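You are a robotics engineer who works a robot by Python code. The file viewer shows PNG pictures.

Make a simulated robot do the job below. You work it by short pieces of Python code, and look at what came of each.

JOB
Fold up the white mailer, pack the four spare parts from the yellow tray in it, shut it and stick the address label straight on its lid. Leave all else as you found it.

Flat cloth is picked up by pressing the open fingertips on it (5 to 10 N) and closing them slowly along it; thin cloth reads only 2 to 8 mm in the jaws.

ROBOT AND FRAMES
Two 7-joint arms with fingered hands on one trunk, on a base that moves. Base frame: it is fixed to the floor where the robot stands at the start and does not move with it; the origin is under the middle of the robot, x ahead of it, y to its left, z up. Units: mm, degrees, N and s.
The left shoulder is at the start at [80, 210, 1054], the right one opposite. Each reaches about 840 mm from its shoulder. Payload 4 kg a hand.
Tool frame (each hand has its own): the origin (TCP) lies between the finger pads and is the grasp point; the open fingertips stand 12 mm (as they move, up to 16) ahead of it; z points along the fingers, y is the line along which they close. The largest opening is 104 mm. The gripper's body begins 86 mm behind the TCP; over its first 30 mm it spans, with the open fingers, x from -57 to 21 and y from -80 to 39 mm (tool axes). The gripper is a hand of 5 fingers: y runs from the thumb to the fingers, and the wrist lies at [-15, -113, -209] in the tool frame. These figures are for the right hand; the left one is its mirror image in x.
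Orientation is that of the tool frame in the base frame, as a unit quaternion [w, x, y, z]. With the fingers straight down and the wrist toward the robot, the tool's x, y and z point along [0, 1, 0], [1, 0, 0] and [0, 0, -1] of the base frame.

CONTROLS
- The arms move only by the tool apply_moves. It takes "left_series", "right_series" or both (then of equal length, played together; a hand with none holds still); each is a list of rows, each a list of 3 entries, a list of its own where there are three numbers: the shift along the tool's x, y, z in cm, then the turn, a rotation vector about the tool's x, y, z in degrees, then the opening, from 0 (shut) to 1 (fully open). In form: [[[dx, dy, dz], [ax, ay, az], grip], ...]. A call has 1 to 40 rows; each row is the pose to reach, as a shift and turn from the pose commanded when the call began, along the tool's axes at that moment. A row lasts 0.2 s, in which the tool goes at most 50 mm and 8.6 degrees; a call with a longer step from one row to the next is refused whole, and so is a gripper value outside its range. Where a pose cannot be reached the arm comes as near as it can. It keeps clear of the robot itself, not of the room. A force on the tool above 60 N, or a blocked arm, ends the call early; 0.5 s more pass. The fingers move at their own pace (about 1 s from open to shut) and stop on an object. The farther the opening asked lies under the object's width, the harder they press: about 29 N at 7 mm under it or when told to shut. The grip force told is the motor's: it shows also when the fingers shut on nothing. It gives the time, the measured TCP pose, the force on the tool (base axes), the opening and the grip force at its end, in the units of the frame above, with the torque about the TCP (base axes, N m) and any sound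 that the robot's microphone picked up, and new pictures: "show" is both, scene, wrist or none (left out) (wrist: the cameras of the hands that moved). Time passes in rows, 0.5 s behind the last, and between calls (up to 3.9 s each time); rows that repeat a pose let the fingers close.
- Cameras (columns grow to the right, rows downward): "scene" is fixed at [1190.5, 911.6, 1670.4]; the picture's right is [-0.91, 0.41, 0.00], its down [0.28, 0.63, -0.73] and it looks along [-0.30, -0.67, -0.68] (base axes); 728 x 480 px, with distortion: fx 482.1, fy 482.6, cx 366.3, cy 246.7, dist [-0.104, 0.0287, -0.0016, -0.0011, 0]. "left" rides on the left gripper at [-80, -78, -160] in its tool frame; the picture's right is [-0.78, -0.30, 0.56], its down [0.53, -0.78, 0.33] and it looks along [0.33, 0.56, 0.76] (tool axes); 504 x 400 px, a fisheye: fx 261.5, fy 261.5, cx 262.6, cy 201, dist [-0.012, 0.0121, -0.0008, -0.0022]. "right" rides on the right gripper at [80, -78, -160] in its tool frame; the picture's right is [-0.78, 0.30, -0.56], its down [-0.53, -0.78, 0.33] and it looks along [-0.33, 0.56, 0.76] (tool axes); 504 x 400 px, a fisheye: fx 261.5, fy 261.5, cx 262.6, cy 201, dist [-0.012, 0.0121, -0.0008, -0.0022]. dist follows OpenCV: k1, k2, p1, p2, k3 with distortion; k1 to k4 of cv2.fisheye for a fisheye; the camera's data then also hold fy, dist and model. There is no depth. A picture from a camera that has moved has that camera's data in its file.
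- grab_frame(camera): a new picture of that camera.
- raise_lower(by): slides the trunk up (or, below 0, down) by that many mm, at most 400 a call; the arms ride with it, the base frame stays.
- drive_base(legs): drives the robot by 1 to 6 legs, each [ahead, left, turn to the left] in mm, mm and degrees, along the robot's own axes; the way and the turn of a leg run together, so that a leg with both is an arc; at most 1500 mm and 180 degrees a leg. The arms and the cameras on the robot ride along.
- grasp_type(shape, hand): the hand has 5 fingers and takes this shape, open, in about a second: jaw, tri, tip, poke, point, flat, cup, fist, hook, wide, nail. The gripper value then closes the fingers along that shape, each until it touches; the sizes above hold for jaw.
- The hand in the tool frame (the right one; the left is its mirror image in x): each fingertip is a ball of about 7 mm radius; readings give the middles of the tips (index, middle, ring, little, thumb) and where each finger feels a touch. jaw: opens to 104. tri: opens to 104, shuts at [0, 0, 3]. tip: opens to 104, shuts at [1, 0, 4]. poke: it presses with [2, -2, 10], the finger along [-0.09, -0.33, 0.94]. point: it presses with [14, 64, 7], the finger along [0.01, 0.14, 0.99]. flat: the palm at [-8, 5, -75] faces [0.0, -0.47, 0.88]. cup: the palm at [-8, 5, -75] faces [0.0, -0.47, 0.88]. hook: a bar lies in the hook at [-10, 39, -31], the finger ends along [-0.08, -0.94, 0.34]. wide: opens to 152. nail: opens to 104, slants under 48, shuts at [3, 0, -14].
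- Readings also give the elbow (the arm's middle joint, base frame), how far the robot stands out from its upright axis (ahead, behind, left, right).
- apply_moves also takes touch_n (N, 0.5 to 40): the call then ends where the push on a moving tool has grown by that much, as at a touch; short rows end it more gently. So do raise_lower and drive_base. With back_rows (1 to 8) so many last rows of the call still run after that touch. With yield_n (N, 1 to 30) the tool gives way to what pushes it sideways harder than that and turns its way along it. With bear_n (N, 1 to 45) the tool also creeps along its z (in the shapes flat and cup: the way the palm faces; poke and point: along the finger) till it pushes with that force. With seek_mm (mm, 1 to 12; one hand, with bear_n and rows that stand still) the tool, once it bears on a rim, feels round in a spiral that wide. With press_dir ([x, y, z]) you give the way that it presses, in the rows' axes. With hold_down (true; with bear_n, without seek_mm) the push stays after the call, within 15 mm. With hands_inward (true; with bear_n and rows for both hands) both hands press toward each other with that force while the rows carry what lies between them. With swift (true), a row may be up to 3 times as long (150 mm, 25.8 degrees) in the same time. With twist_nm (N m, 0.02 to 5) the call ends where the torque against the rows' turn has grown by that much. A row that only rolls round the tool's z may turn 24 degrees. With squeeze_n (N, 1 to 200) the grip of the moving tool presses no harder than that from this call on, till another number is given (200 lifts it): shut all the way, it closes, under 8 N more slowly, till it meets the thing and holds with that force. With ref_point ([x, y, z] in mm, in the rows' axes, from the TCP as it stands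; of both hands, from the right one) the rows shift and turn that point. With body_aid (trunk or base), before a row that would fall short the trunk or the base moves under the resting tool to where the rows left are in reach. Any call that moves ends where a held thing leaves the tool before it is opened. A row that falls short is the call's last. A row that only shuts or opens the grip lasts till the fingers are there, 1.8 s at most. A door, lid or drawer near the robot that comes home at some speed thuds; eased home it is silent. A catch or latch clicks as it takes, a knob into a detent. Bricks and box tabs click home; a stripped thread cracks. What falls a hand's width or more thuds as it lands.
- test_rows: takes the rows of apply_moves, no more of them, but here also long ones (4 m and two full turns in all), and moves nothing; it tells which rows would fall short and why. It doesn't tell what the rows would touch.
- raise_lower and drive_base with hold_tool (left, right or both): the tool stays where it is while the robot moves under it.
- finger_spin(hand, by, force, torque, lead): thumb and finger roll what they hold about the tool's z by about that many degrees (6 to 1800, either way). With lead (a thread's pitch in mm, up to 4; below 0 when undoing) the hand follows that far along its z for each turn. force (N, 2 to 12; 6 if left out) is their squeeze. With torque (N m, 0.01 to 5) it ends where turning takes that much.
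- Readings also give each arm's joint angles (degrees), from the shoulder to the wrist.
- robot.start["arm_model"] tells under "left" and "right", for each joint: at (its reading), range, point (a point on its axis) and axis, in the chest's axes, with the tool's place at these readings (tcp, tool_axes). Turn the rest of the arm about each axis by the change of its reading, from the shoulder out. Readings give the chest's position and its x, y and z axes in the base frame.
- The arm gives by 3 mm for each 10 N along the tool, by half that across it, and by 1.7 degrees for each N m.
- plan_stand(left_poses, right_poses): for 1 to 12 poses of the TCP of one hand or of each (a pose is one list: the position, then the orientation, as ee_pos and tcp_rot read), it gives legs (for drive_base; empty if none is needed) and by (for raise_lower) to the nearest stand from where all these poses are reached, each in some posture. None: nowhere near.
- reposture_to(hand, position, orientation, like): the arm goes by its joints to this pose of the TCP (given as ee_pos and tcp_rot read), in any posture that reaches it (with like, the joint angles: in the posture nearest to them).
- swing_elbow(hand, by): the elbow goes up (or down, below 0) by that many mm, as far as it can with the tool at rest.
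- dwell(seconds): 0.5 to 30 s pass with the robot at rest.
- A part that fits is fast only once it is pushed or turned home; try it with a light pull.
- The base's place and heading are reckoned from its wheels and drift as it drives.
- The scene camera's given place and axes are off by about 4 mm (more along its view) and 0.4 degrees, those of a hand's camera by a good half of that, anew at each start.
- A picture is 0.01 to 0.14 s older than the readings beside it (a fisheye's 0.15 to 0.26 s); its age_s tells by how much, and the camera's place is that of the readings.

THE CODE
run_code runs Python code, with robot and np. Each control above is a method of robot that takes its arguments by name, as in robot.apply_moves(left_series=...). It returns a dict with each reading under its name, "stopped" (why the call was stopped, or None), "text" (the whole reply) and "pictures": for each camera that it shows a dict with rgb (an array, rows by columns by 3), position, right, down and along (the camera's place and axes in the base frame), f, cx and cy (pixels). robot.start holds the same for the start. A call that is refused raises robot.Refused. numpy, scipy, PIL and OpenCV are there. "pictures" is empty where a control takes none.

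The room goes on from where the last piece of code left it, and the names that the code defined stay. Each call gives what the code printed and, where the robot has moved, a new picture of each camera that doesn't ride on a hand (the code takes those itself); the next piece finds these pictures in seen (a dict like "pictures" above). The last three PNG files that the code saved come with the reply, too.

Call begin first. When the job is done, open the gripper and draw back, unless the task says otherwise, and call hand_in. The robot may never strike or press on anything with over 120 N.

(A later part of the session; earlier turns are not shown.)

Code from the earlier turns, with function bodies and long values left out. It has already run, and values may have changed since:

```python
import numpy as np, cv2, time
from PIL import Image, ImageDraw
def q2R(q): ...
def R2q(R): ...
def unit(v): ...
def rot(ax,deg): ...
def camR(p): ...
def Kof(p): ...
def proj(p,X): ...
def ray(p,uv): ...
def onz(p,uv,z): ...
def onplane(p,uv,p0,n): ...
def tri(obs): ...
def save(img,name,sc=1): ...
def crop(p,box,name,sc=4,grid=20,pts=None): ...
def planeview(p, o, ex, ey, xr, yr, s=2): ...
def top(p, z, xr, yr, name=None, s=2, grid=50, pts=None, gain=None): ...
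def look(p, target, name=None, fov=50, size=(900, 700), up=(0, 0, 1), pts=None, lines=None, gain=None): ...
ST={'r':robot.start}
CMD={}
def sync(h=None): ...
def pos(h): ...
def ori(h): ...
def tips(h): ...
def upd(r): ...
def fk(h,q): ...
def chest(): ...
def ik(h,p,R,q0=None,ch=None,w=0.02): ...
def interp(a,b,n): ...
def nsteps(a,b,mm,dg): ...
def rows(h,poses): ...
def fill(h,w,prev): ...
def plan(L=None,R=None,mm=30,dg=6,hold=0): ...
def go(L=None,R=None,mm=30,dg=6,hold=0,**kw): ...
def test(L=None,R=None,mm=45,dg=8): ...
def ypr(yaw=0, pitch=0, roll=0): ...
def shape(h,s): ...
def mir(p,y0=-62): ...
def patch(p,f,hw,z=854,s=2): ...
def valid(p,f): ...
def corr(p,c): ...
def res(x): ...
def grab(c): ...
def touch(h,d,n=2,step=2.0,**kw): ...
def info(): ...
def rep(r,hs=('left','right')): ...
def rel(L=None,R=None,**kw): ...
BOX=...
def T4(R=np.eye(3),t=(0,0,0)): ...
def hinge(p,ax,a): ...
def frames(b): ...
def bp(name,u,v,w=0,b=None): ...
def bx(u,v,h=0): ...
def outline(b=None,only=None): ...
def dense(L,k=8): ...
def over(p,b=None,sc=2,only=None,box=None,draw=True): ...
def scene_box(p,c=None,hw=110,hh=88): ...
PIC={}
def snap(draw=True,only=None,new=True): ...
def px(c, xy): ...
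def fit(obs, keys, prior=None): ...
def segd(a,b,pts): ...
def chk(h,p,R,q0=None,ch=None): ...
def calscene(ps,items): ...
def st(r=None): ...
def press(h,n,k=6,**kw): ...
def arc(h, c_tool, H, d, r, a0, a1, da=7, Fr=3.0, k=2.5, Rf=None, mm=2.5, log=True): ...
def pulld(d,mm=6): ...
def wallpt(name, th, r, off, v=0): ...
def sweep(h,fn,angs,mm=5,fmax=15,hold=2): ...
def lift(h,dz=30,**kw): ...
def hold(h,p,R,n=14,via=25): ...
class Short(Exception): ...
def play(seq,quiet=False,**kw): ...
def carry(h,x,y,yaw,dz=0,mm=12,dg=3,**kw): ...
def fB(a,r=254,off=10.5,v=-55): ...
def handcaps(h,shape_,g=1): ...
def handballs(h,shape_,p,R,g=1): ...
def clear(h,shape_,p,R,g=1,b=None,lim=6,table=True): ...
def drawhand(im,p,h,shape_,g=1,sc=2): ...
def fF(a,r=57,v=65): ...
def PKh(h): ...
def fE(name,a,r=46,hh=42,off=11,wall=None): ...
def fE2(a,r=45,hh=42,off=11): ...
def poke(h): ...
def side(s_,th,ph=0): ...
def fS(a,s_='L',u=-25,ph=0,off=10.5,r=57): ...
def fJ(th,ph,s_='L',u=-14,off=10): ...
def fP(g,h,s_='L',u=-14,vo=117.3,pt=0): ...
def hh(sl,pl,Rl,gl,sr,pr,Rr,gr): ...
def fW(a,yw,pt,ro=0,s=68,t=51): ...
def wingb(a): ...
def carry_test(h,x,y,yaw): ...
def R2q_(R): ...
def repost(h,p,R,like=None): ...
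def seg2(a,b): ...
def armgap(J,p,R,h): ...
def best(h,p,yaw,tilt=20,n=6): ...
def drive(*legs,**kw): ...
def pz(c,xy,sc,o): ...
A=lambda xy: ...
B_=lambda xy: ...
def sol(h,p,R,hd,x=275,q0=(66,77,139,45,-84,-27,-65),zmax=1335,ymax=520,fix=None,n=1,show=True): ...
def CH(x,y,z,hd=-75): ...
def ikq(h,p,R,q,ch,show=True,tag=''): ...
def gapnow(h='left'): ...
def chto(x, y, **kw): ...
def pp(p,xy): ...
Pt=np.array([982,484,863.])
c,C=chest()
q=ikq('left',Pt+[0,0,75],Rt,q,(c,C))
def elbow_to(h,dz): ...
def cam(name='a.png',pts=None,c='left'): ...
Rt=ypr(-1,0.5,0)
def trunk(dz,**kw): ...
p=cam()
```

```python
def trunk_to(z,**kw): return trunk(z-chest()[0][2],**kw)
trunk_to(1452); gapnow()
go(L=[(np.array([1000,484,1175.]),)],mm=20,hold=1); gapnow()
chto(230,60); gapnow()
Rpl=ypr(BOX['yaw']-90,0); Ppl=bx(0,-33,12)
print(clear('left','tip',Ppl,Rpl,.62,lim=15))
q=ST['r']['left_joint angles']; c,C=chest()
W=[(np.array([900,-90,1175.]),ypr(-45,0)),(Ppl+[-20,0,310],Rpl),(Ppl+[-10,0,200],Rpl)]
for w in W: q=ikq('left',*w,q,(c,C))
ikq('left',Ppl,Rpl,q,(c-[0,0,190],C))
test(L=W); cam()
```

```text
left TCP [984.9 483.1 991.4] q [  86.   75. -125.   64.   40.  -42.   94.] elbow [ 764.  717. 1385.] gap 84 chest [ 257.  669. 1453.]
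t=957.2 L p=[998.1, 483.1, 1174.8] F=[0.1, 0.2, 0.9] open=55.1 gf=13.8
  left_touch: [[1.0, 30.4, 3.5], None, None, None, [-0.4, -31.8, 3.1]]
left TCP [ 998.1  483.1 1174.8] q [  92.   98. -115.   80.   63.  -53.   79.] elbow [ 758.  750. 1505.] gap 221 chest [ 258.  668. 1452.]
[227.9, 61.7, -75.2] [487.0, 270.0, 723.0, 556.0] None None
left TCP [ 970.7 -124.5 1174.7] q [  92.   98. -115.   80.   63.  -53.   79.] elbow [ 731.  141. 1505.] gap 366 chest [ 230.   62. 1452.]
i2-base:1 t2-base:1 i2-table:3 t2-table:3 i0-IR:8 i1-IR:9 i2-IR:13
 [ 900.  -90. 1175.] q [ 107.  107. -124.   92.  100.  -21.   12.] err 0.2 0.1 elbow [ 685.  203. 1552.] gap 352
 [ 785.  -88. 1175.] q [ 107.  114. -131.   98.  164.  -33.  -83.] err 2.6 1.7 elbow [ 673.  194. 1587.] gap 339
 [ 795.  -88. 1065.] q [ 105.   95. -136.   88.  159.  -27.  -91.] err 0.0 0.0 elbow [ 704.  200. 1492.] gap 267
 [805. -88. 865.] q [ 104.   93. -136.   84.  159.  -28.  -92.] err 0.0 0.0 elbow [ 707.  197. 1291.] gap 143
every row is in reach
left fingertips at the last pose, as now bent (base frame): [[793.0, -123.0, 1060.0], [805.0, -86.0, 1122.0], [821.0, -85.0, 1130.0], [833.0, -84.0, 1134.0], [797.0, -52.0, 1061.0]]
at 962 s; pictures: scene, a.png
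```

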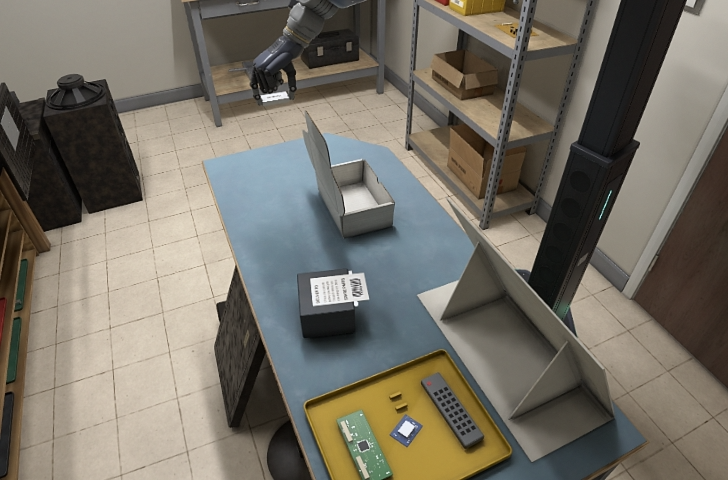

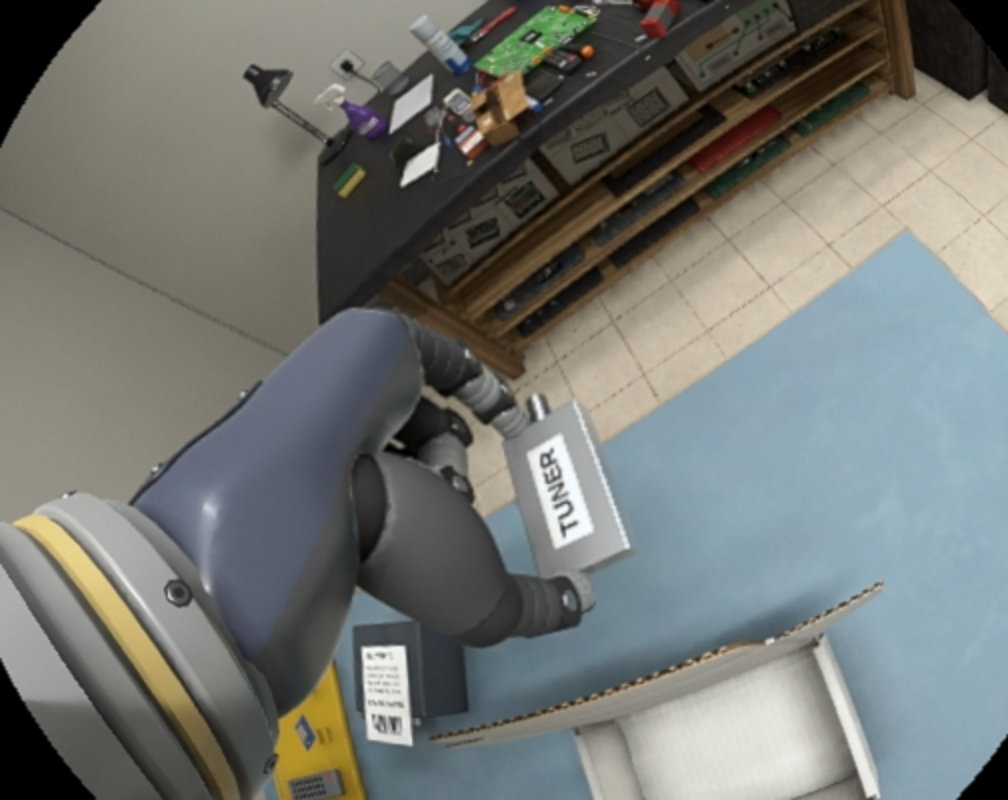

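```python
elbow_to('left',-150); gapnow()
q=ST['r']['left_joint angles']; c,C=chest()
for w in W: q=ikq('left',*w,q,(c,C))
ikq('left',Ppl,Rpl,q,(c-[0,0,190],C))
r=test(L=W)
if 'every row' in r['text']:
    go(L=W,mm=20,dg=5,hold=2); gapnow()
    PIC['left']=grab('left'); over(PIC['left']).save('a.png')
```

```text
left TCP [ 970.9 -124.  1174.7] q [ 96.  72. -82.  80.  39. -74.  60.] elbow [ 712.  158. 1357.] gap 228 chest [ 230.   62. 1452.]
 [ 900.  -90. 1175.] q [107.  47. -57.  92.  48. -79.  -8.] err 0.0 0.0 elbow [ 625.  167. 1241.] gap 172
 [ 785.  -88. 1175.] q [ 107.   38.  -47.   99.   66. -103.  -52.] err 0.0 0.0 elbow [ 593.  145. 1208.] gap 191
 [ 795.  -88. 1065.] q [107.  26. -47.  88.  55. -94. -69.] err 0.0 0.0 elbow [ 546.  115. 1176.] gap 218
 [805. -88. 865.] q [106.  27. -46.  84.  55. -92. -71.] err 0.0 0.0 elbow [552. 116. 989.] gap 160
every row is in reach
left fingertips at the last pose, as now bent (base frame): [[794.0, -123.0, 1060.0], [804.0, -87.0, 1122.0], [820.0, -85.0, 1130.0], [832.0, -85.0, 1134.0], [797.0, -51.0, 1061.0]]
t=971.2 L p=[796.4, -86.9, 1064.0] F=[0.11, 0.18, -1.1]m open=55.1 gf=14.3
  left_touch: [[0.0, 30.8, 3.7], None, None, None, [-1.2, -31.4, 2.6]]
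left TCP [ 796.4  -86.9 1064. ] q [  92.   21.  -25.   88.   46. -100.  -74.] elbow [ 538.   74. 1167.] gap 237 chest [ 230.   61. 1453.]
at 971 s; pictures: scene, a.png
```

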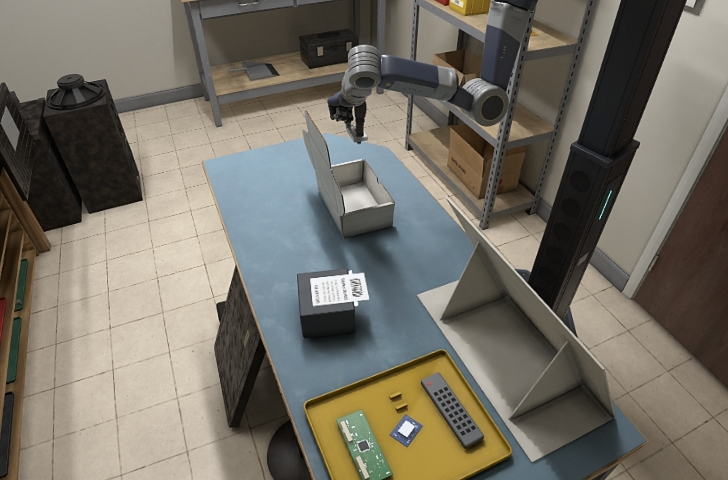

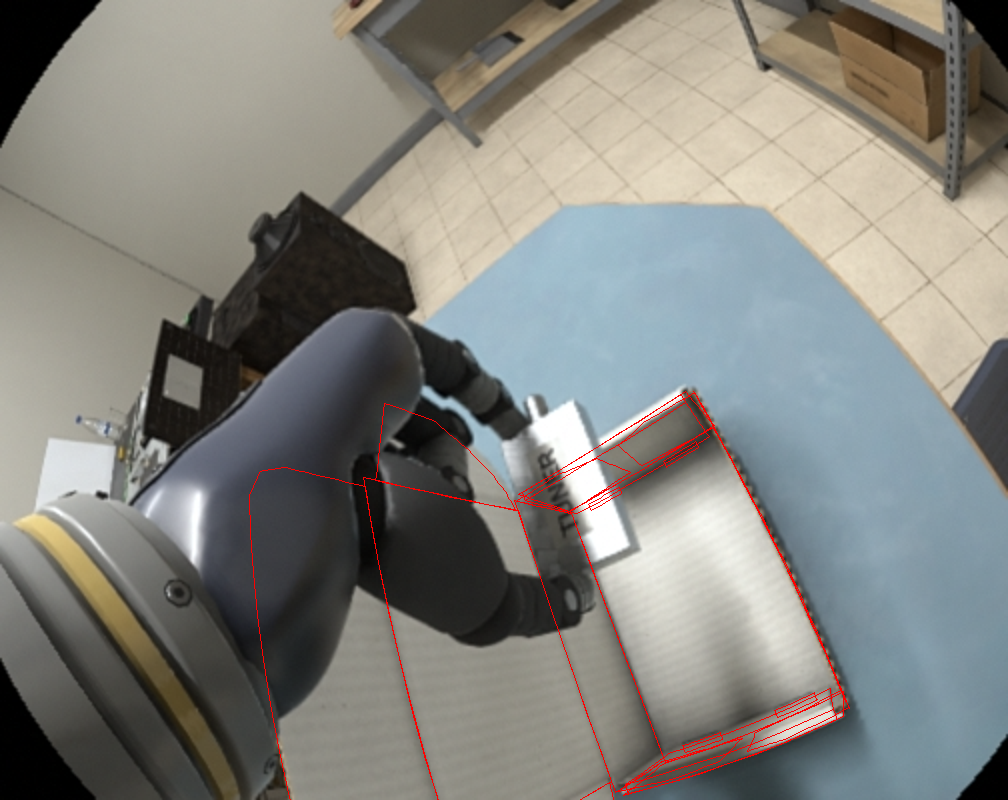

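```python
trunk(-110); gapnow()
Ppl=bx(0,-30,12)
go(L=[(Ppl+[0,0,75],Rpl),(Ppl+[0,0,10],)],mm=10,hold=2); gapnow()
r=touch('left',[0,0,-16],n=2,step=1.5)
go(L=[(None,None,.68)],hold=4)
go(L=[(CMD['left'][0]+[0,0,45],)],mm=8,hold=2)
PIC['left']=grab('left'); over(PIC['left']).save('a.png')
def boxtop(p,h,name,s=4,pts=None):
    o=bx(0,0,h); du=unit(bx(1,0)-bx(0,0)); dv=unit(bx(0,1)-bx(0,0))
    img=planeview(p,o,-dv,-du,(-115,115),(-80,80),s); im=Image.fromarray(img); d=ImageDraw.Draw(im); f=lambda u,v:((115-v)*s,(80-u)*s)
    d.line([f(65,99),f(65,-99),f(-65,-99),f(-65,99),f(65,99)],fill=(255,0,0))
    for u in range(-60,61,20):
        d.text((2,f(u,0)[1]-5),str(u),fill=(255,0,0))
        for v in range(-100,101,20): x,y=f(u,v); d.line([x-2,y,x+2,y],fill=(255,0,0)); d.line([x,y-2,x,y+2],fill=(255,0,0))
    for v in range(-100,101,20): d.text((f(0,v)[0]-8,2),str(v),fill=(255,0,0))
    im.save(name)
boxtop(PIC['left'],11,'b.png')
```

```text
left TCP [794.5 -86.1 955.3] q [  92.   21.  -24.   88.   46. -100.  -74.] elbow [ 537.   74. 1057.] gap 211 chest [ 230.   62. 1343.]
t=977.4 L p=[806.5, -86.7, 873.3] F=[0.15, -0.26, -0.73]m open=55.1 gf=14.3
  left_touch: [[0.3, 30.5, 4.8], None, None, None, [-1.2, -32.0, 2.6]]
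left TCP [806.5 -86.7 873.3] q [ 91.  19. -24.  74.  44. -88. -85.] elbow [ 529.   70. 1054.] gap 186 chest [ 230.   62. 1343.]
t=979.6 STOP: stopped in row 8 (left hand): the force on the tool changed by as much as was asked; the commanded pose now li
L p=[806.9, -86.4, 863.7] F=[0.3, -0.2, 1.0] open=55.2 gf=14.1
  left_touch: [[-0.5, 30.8, 3.6], None, None, None, [0.5, -32.3, 2.6]]
t=981.6 L p=[806.8, -86.6, 863.4] F=[-0.07, -0.04, 0.33]m open=70.8 gf=0.1
t=983.5 L p=[805.7, -86.4, 910.7] F=[-0.16, -0.21, 0.25]m open=70.8 gf=0.0
at 984 s; pictures: scene, a.png, b.png
```

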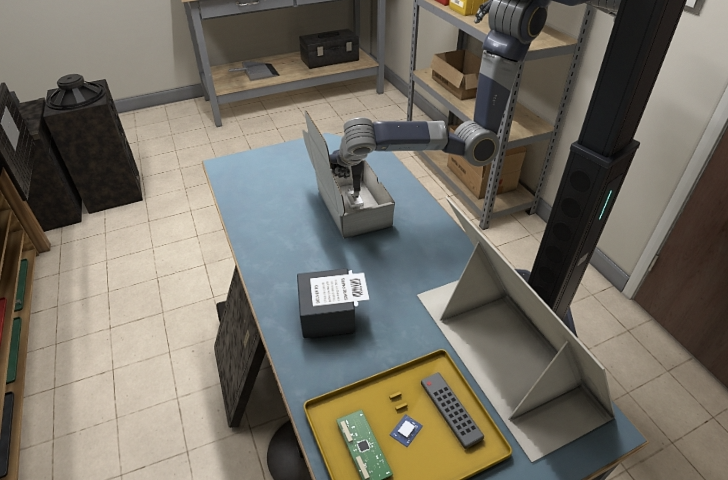

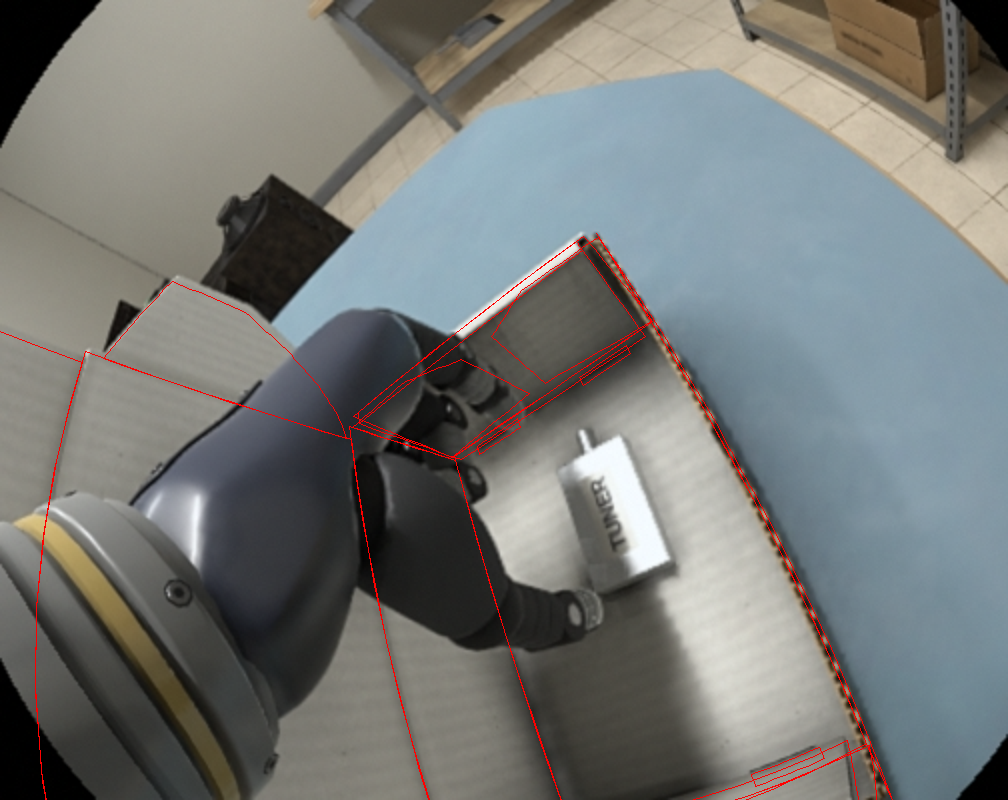

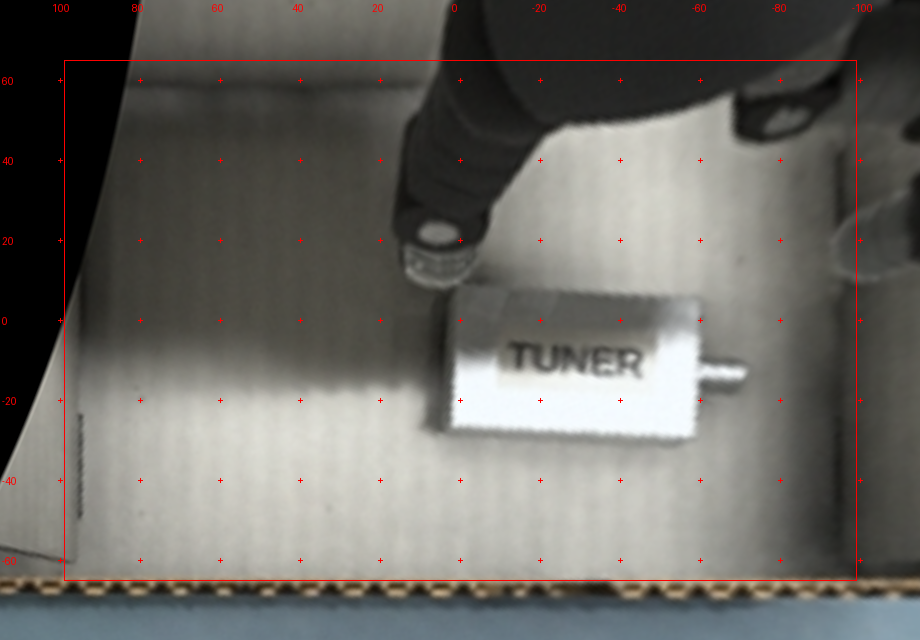

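```python
def fPush(u,v=-28,h=9.3,g=.22):
    R=ypr(BOX['yaw']-90,0,np.interp(u,[-42,-10,22],[0,6,18])); return (bx(u,v,h)-R@np.array([0,0,3.3]),R,g)
for u in (-41,-25,-10,5,20): print(u,clear('left','tip',*fPush(u),lim=12))
w=fPush(-41)
test(L=[(w[0]+[0,0,40],w[1]),w,fPush(-10),fPush(20)])
go(L=[(w[0]+[0,0,40],w[1],.22)],mm=10,hold=2,quiet=True); go(L=[w],mm=6,hold=1)
ok=sweep('left',fPush,[-28,-10,5,15,19],fmax=2.5,mm=4)
go(L=[fPush(12),(fPush(0)[0]+[0,0,50],fPush(0)[1],.6)],mm=8,hold=2)
PIC['left']=grab('left'); over(PIC['left']).save('a.png'); boxtop(PIC['left'],11,'b.png')
```

```text
-41 i2-base:1 t2-base:2 i2-table:3 t2-table:4 t0-F:8
-25 i2-base:1 t2-base:2 i2-table:3 t2-table:4
-10 i2-base:1 t2-base:2 i2-table:3 t2-table:4
5 i2-base:1 t2-base:2 i2-table:3 t2-table:4
20 i2-base:1 t2-base:2 i2-table:3 t2-table:4
every row is in reach
left fingertips at the last pose, as now bent (base frame): [[824.0, -126.0, 861.0], [819.0, -80.0, 913.0], [832.0, -78.0, 925.0], [842.0, -76.0, 936.0], [828.0, -40.0, 862.0]]
t=989.7 L p=[765.2, -83.1, 865.6] F=[0.3, -0.7, 0.6] open=21.9 gf=0.1
  left_touch: [[-2.6, 20.1, 12.5], None, None, None, None]
a -28 F [-0.7 -0.3  0.5] |F| 0.9 e [ 0.7 -0.9 -0.5] [(0, [-2.0, 19.0, 11.2])] | o [-0.21, 0.21, -0.2] 
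a -10 F [ 0.2 -0.1  1.4] |F| 1.4 e [ 0.2 -0.4  1. ] [(4, [-3.9, -22.8, 11.6])] | o [0.28, -0.28, -0.04] 
a 5 F [-0.7  0.   1.2] |F| 1.4 e [ 0.4  0.9 -0.7] [(4, [-2.9, -22.4, 12.3])] | o [0.16, 0.11, -0.07] 
a 15 F [-0.3 -0.5  0.6] |F| 0.8 e [0.6 0.3 0.9] [(4, [-3.0, -22.7, 11.8])] | o [0.06, 0.13, 0.0] 
a 19 F [-0.4  0.2  1.3] |F| 1.3 e [-0.5  0.4 -0.3] [(0, [-2.8, 20.0, 11.6])] | o [-0.24, -0.18, 0.31] 
t=998.4 L p=[805.2, -82.6, 913.3] F=[-0.26, -0.04, 0.1]m open=61.0 gf=0.1
at 998 s; pictures: scene, a.png, b.png
```

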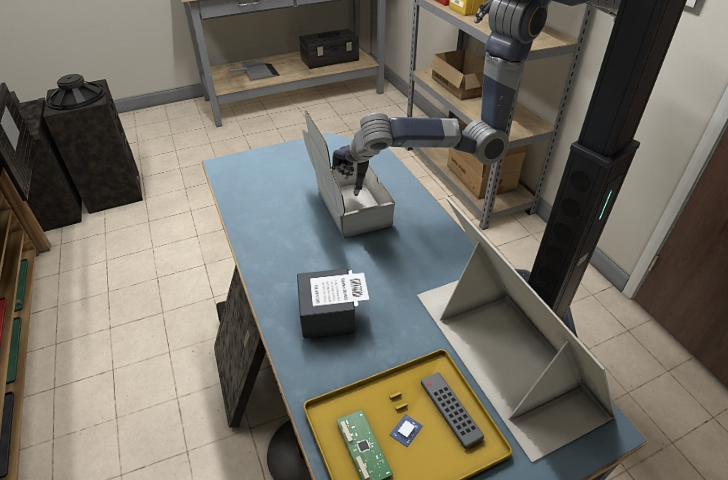

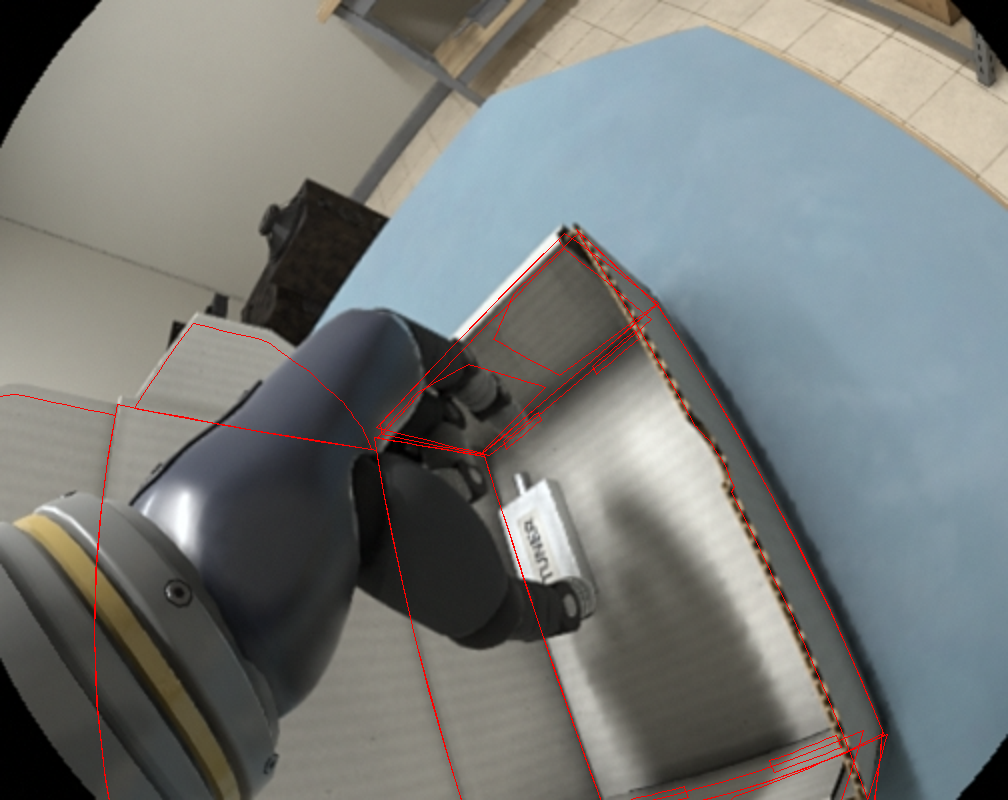

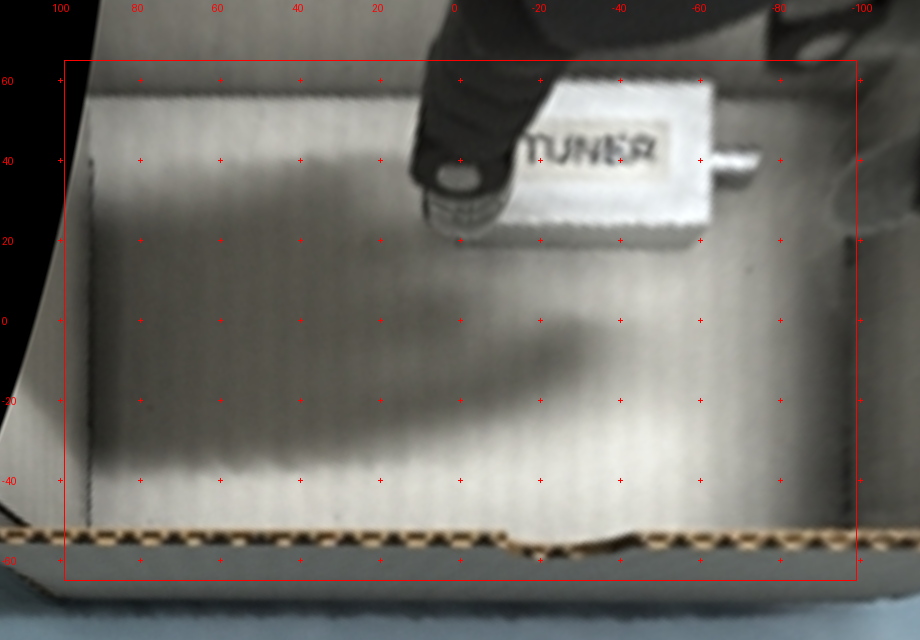

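```python
go(L=[(bx(-15,-28,150),ypr(BOX['yaw']-90,0,0),1)],mm=15,hold=1,quiet=True)
trunk_to(1452)
shape('left','nail'); go(L=[(None,None,.45)],hold=3,quiet=True); print(ST['r']['left_fingertips']); gapnow()
Pm=np.array([970.5,567.8,847]); Rm=ypr(-61.6,0)
for x in (260,290): v=sol('left',Pm,Rm,-75,x=x,q0=(82,60,-70,62,70,-60,-10),ymax=980,zmax=1400)
for z in (1150,1200):
  for q0 in [(82,84,-103,62,98,-39,-10),(80,50,-50,62,60,-70,-20)]: ikq('left',Pm,Rm,q0,CH(280,950,z))
```

```text
[[-0.7, 30.9, -13.5], [9.6, -3.7, -46.7], [25.1, -6.5, -55.4], [35.7, -8.5, -61.2], [-1.5, -31.5, -15.6]]
left TCP [ 791.5  -82.4 1112.4] q [  88.   24.  -18.   94.   47. -108.  -70.] elbow [ 552.   69. 1170.] gap 245 chest [ 229.   61. 1452.]
  -75 [  71.   73.  -68.   55.   69.  -61.   -9.  944. 1100.] cost 0 err 0 0 gap 95 (array([ 769.,  924., 1008.]), array([ 930.,  675., 1056.]))
  -75 [  71.   66.  -68.   60.   61.  -59.   -5.  956. 1141.] cost 0 err 0 0 gap 100 (array([ 785.,  935., 1015.]), array([ 930.,  675., 1056.]))
 [970. 568. 847.] q [  73.   85. -104.   58.   95.  -39.   -2.] err 0.0 0.0 elbow [ 802.  936. 1132.] gap 89
 [970. 568. 847.] q [ 67.  60. -52.  58.  51. -64. -12.] err 0.0 0.0 elbow [755. 910. 988.] gap 91
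 [970. 568. 847.] q [  71.   80. -106.   53.   94.  -34.   -5.] err 0.0 0.0 elbow [ 799.  928. 1152.] gap 85
 [970. 568. 847.] q [ 66.  56. -53.  53.  50. -58. -15.] err 0.0 0.0 elbow [ 743.  908. 1022.] gap 80
at 1007 s; pictures: scene
```

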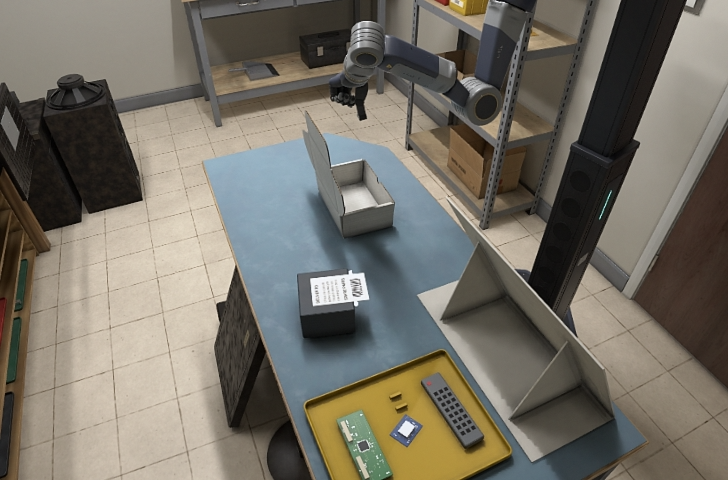

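```python
c,C=chest(); off=Pm-np.array([270,950,1125])
W=[(np.array([790,-90,1175.]),),(c+off+[0,0,5],Rm)]
r=test(L=W); go(L=W,mm=25,hold=1,quiet=True); gapnow()
chto(235,950); chto(270,950); gapnow()
trunk(-150,touch_n=5); gapnow()
trunk(-110,touch_n=5); gapnow()
go(L=[(np.r_[Pm[:2],905],Rm)],mm=8,hold=3,quiet=True); gapnow()
p=cam(); top(p,856,(920,1030),(510,630),'b.png',s=7,grid=10,pts=tips('left')[[0,4]]); print(tips('left'))
```

```text
every row is in reach
left fingertips at the last pose, as now bent (base frame): [[942.0, -349.0, 1193.0], [934.0, -314.0, 1226.0], [947.0, -303.0, 1234.0], [956.0, -297.0, 1241.0], [913.0, -295.0, 1194.0]]
left TCP [ 928.9 -322.2 1178.4] q [ 54.  55. -19.  58.  31. -76. -23.] elbow [ 676.  -38. 1266.] gap 322 chest [ 231.   61. 1452.]
[231.2, 954.0, -75.4] [619.0, 270.0, 647.0, 555.0] None None
[268.3, 951.8, -75.6] [622.0, 270.0, 649.0, 552.0] None None
left TCP [ 971.7  560.8 1176.8] q [ 54.  55. -19.  58.  31. -76. -23.] elbow [ 718.  844. 1264.] gap 145 chest [ 274.  946. 1451.]
left TCP [ 967.6  560.9 1030.1] q [ 54.  55. -19.  57.  31. -76. -23.] elbow [ 713.  846. 1118.] gap 39 chest [ 269.  948. 1304.]
left TCP [967.  561.8 920.3] q [ 54.  55. -19.  57.  31. -76. -23.] elbow [ 713.  846. 1008.] gap 37 chest [ 269.  948. 1195.]
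left TCP [969.7 567.6 903.1] q [ 55.  54. -19.  57.  31. -74. -24.] elbow [ 709.  850. 1002.] gap 43 chest [ 269.  948. 1195.]
[[983.8 540.1 916.6]
 [976.4 575.5 949.8]
 [988.7 585.4 958.4]
 [997.1 592.2 964.2]
 [953.4 594.6 918.7]]
at 1038 s; pictures: scene, a.png, b.png
```

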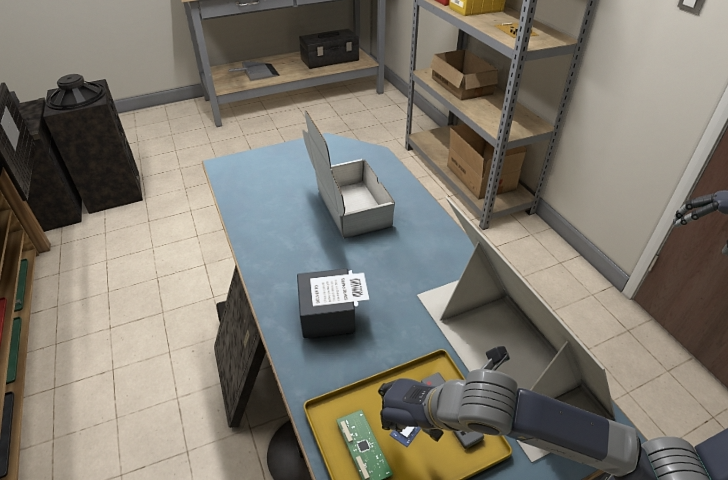

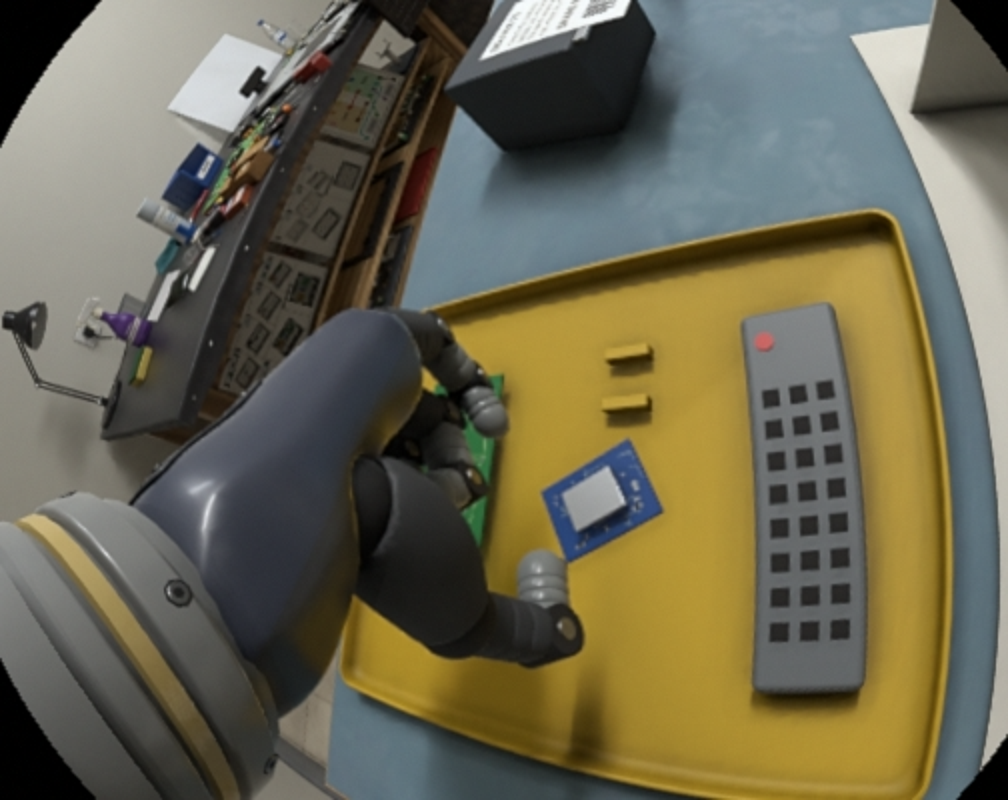

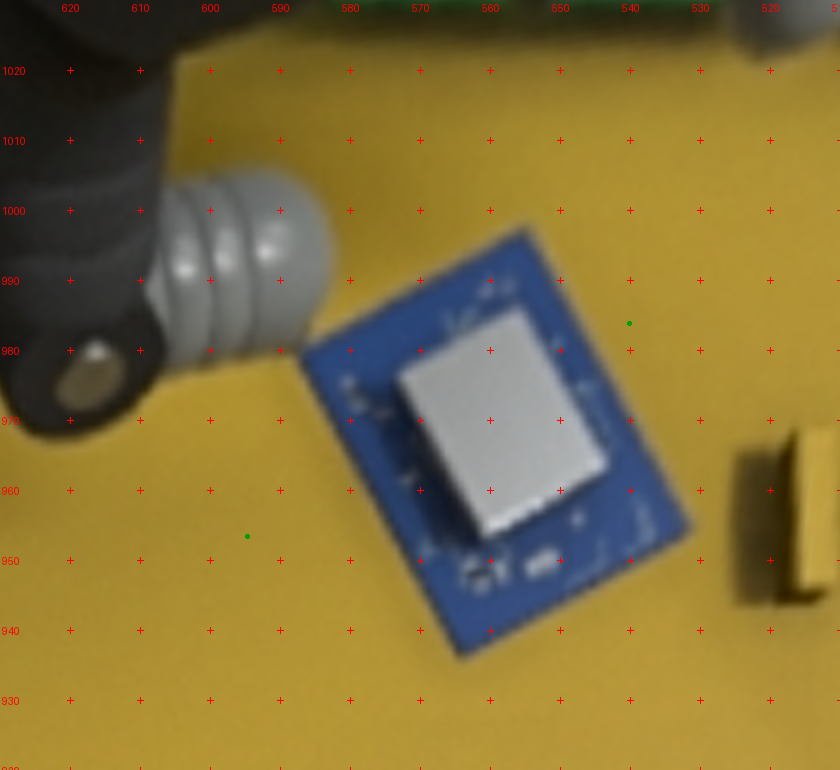

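```python
elbow_to('left',60); gapnow()
Rm=ypr(-61,0.8); Pm=np.array([967,559.5,847])-Rm@[-1.1,-.3,0]
go(L=[(np.r_[Pm[:2],880],Rm,.45)],mm=6,hold=2,quiet=True)
go(L=[(np.r_[Pm[:2],858],Rm,.45)],mm=5,hold=3,quiet=True); gapnow()
p=cam(); top(p,856,(920,1030),(500,620),'b.png',s=7,grid=10,pts=tips('left')[[0,4]]); print(tips('left')[[0,4]],ST['r']['left_opening'])
```

```text
left TCP [970.7 569.  904.1] q [ 70.  65. -59.  57.  58. -62. -11.] elbow [ 759.  918. 1054.] gap 70 chest [ 269.  947. 1191.]
left TCP [968.9 558.9 857.5] q [ 69.  61. -61.  54.  57. -56. -12.] elbow [ 750.  913. 1037.] gap 74 chest [ 269.  947. 1190.]
[[983.  531.6 871.4]
 [952.3 586.  872.7]] 47.1
at 1045 s; pictures: scene, a.png, b.png
```

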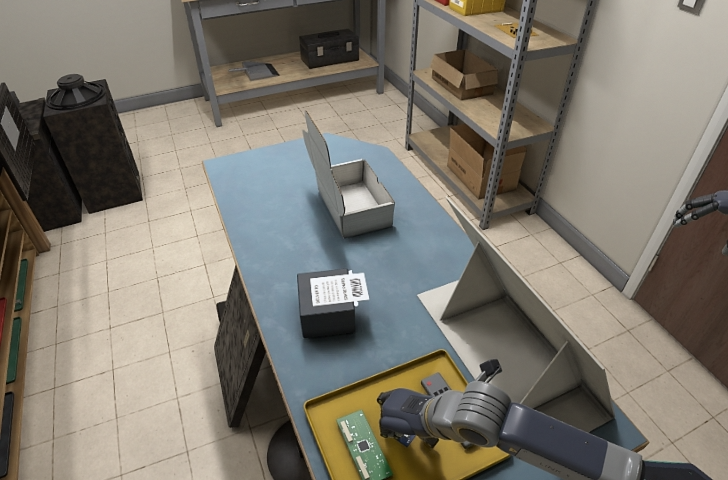

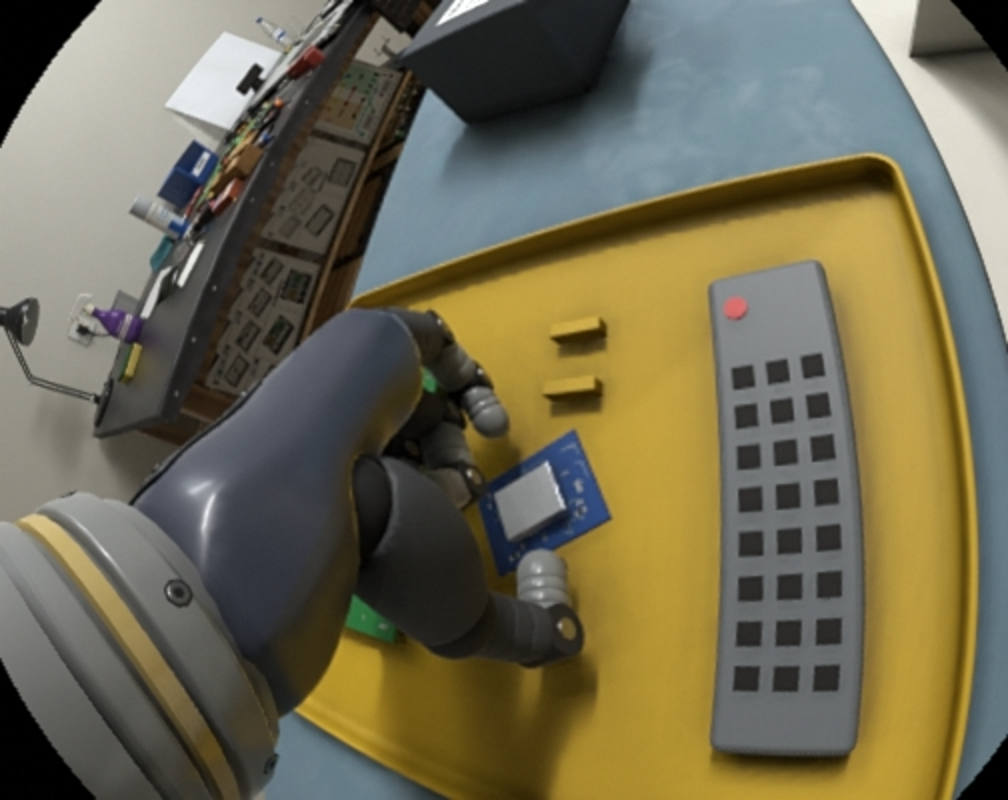

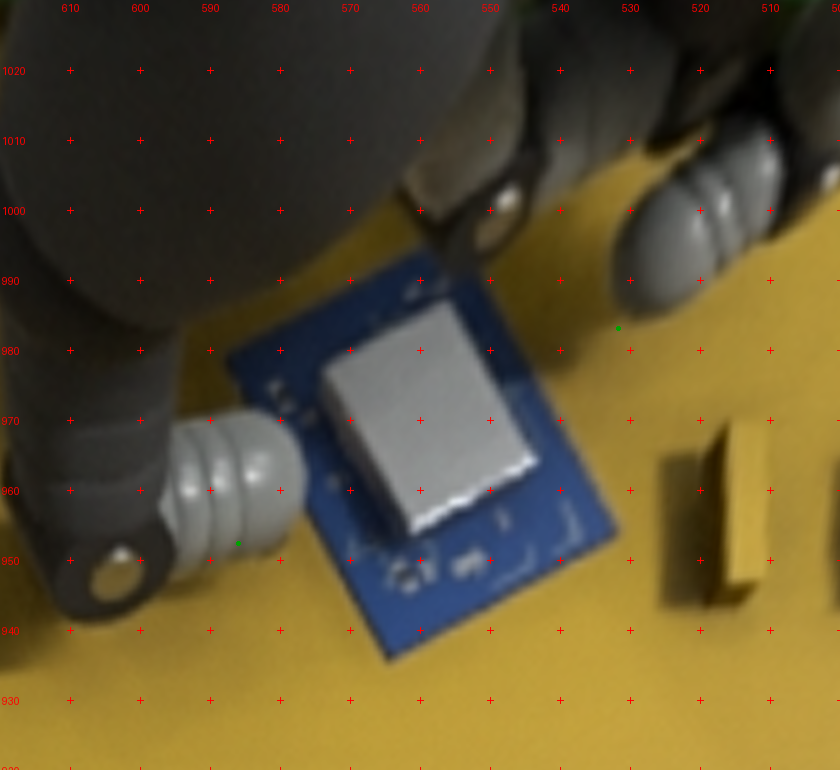

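```python
go(L=[(np.r_[Pm[:2],851],Rm,.45)],mm=3,hold=1,quiet=True)
r=play({'left':[list(CMD['left'])]*10},bear_n=3); print(tips('left')[[0,4]])
w=list(CMD['left']); w[2]=0
r=play({'left':[w]*10},bear_n=3,squeeze_n=5); CMD['left'][2]=0; print(tips('left')[[0,4]])
r=rel(L=[0,0,24],mm=6,hold=3)
p=cam(); over(p,sc=6,box=(200,170,350,320),draw=False).save('b.png')
```

```text
t=1049.9 L p=[968.0, 559.2, 847.7] F=[0.14, 0.04, 2.21]m open=47.0 gf=0.1
  left_touch: [None, None, None, None, [2.2, -25.8, -5.2]]
[[982.1 531.9 861.6]
 [951.4 586.3 862.9]]
t=1053.1 L p=[967.5, 559.5, 847.4] F=[0.12, 0.35, 3.13]m open=32.0 gf=4.9
  left_touch: [[0.7, 18.5, -7.2], None, None, None, [1.9, -20.4, -6.9]]
[[976.5 538.5 859.9]
 [954.4 580.8 862.4]]
t=1054.6 L p=[968.4, 559.5, 870.2] F=[0.14, 0.26, -0.12]m open=31.5 gf=5.5
  left_touch: [[1.3, 17.2, -7.0], None, None, None, [1.9, -20.5, -6.3]]
at 1055 s; pictures: scene, a.png, b.png
```

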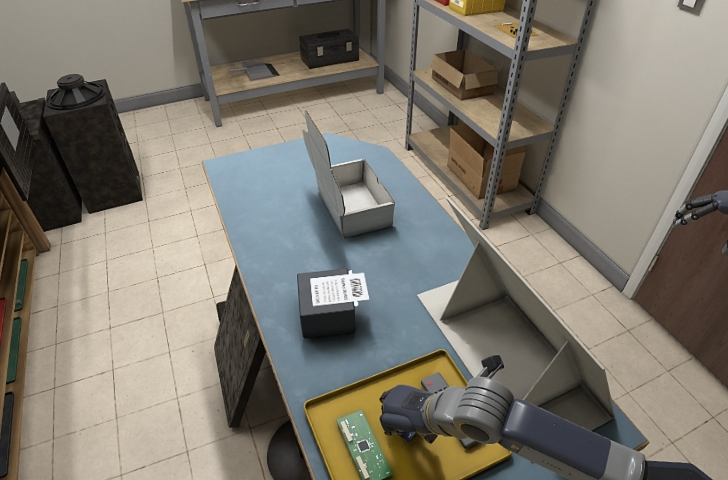

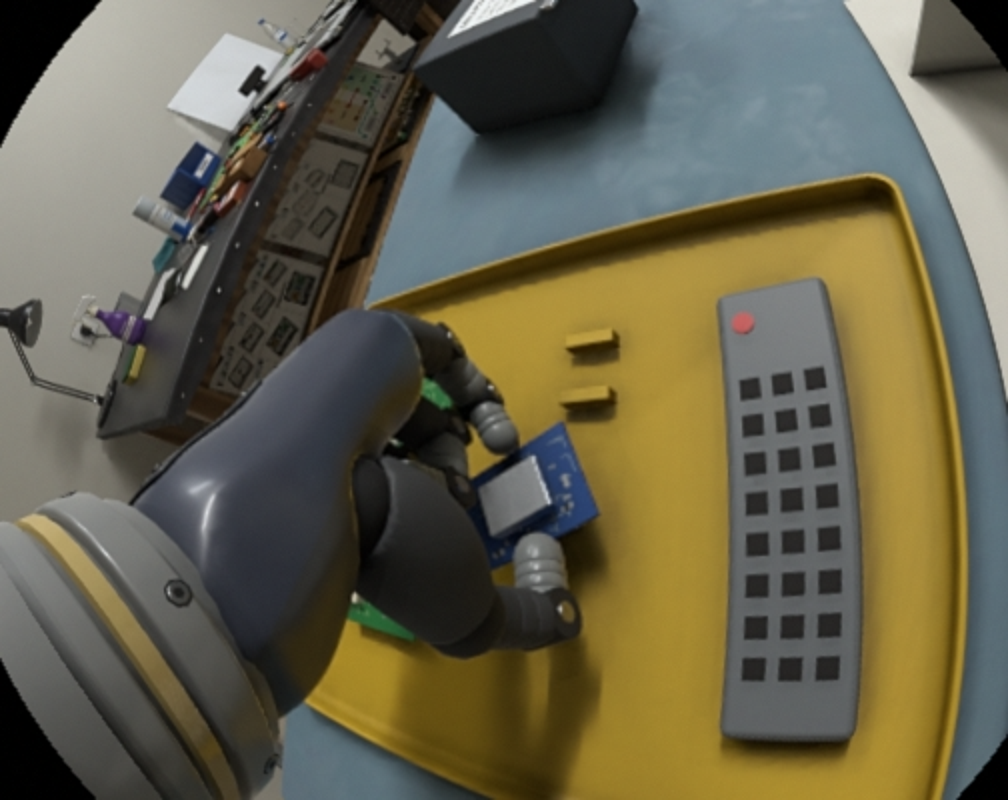

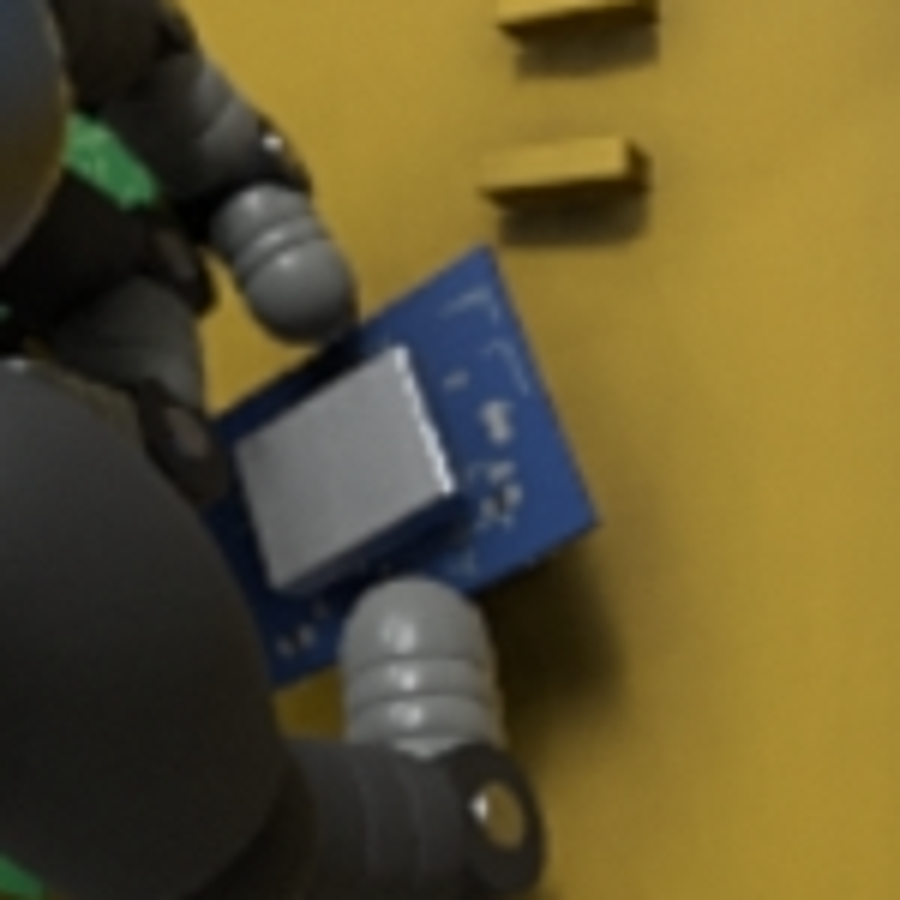

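```python
r=upd(robot.dwell(seconds=4)); rep(r,['left'])
def held(): 
    r=ST['r']; return r['left_opening'],r['left_gripper_force']
if r['left_opening']>28:
    trunk(130); gapnow(); trunk_to(1452); print(held())
    go(L=[(np.r_[CMD['left'][0][:2],1160],)],mm=6,hold=1); gapnow()
    chto(235,900); print(held())
    chto(170,200); print(held()); gapnow()
    cam()
```

```text
t=1060.6 L p=[968.5, 559.5, 870.1] F=[0.01, 0.04, -0.28]m open=31.5 gf=4.4
  left_touch: [[2.0, 18.4, -7.3], None, None, None, [2.9, -20.0, -6.9]]
left TCP [968.7 558.6 998.5] q [ 69.  62. -61.  55.  57. -57. -11.] elbow [ 753.  914. 1172.] gap 83 chest [ 270.  947. 1322.]
(31.5, 5.5)
t=1066.7 L p=[969.7, 560.0, 1160.7] F=[-0.1, -0.8, -0.2] open=31.5 gf=5.4
  left_touch: [[2.4, 18.6, -7.7], None, None, None, [2.5, -19.3, -7.2]]
left TCP [ 969.7  560.  1160.7] q [ 70.  64. -59.  57.  58. -61. -10.] elbow [ 759.  916. 1313.] gap 206 chest [ 271.  948. 1452.]
[235.2, 901.9, -75.6] [621.0, 270.0, 642.0, 560.0] None None
(31.5, 5.2)
[176.6, 210.8, -75.6] [619.0, 270.0, 646.0, 556.0] None None
(31.2, 5.1)
left TCP [ 872.8 -183.  1161.1] q [ 70.  64. -59.  57.  57. -61.  -9.] elbow [ 663.  175. 1313.] gap 198 chest [ 174.  208. 1452.]
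at 1073 s; pictures: scene, a.png
```

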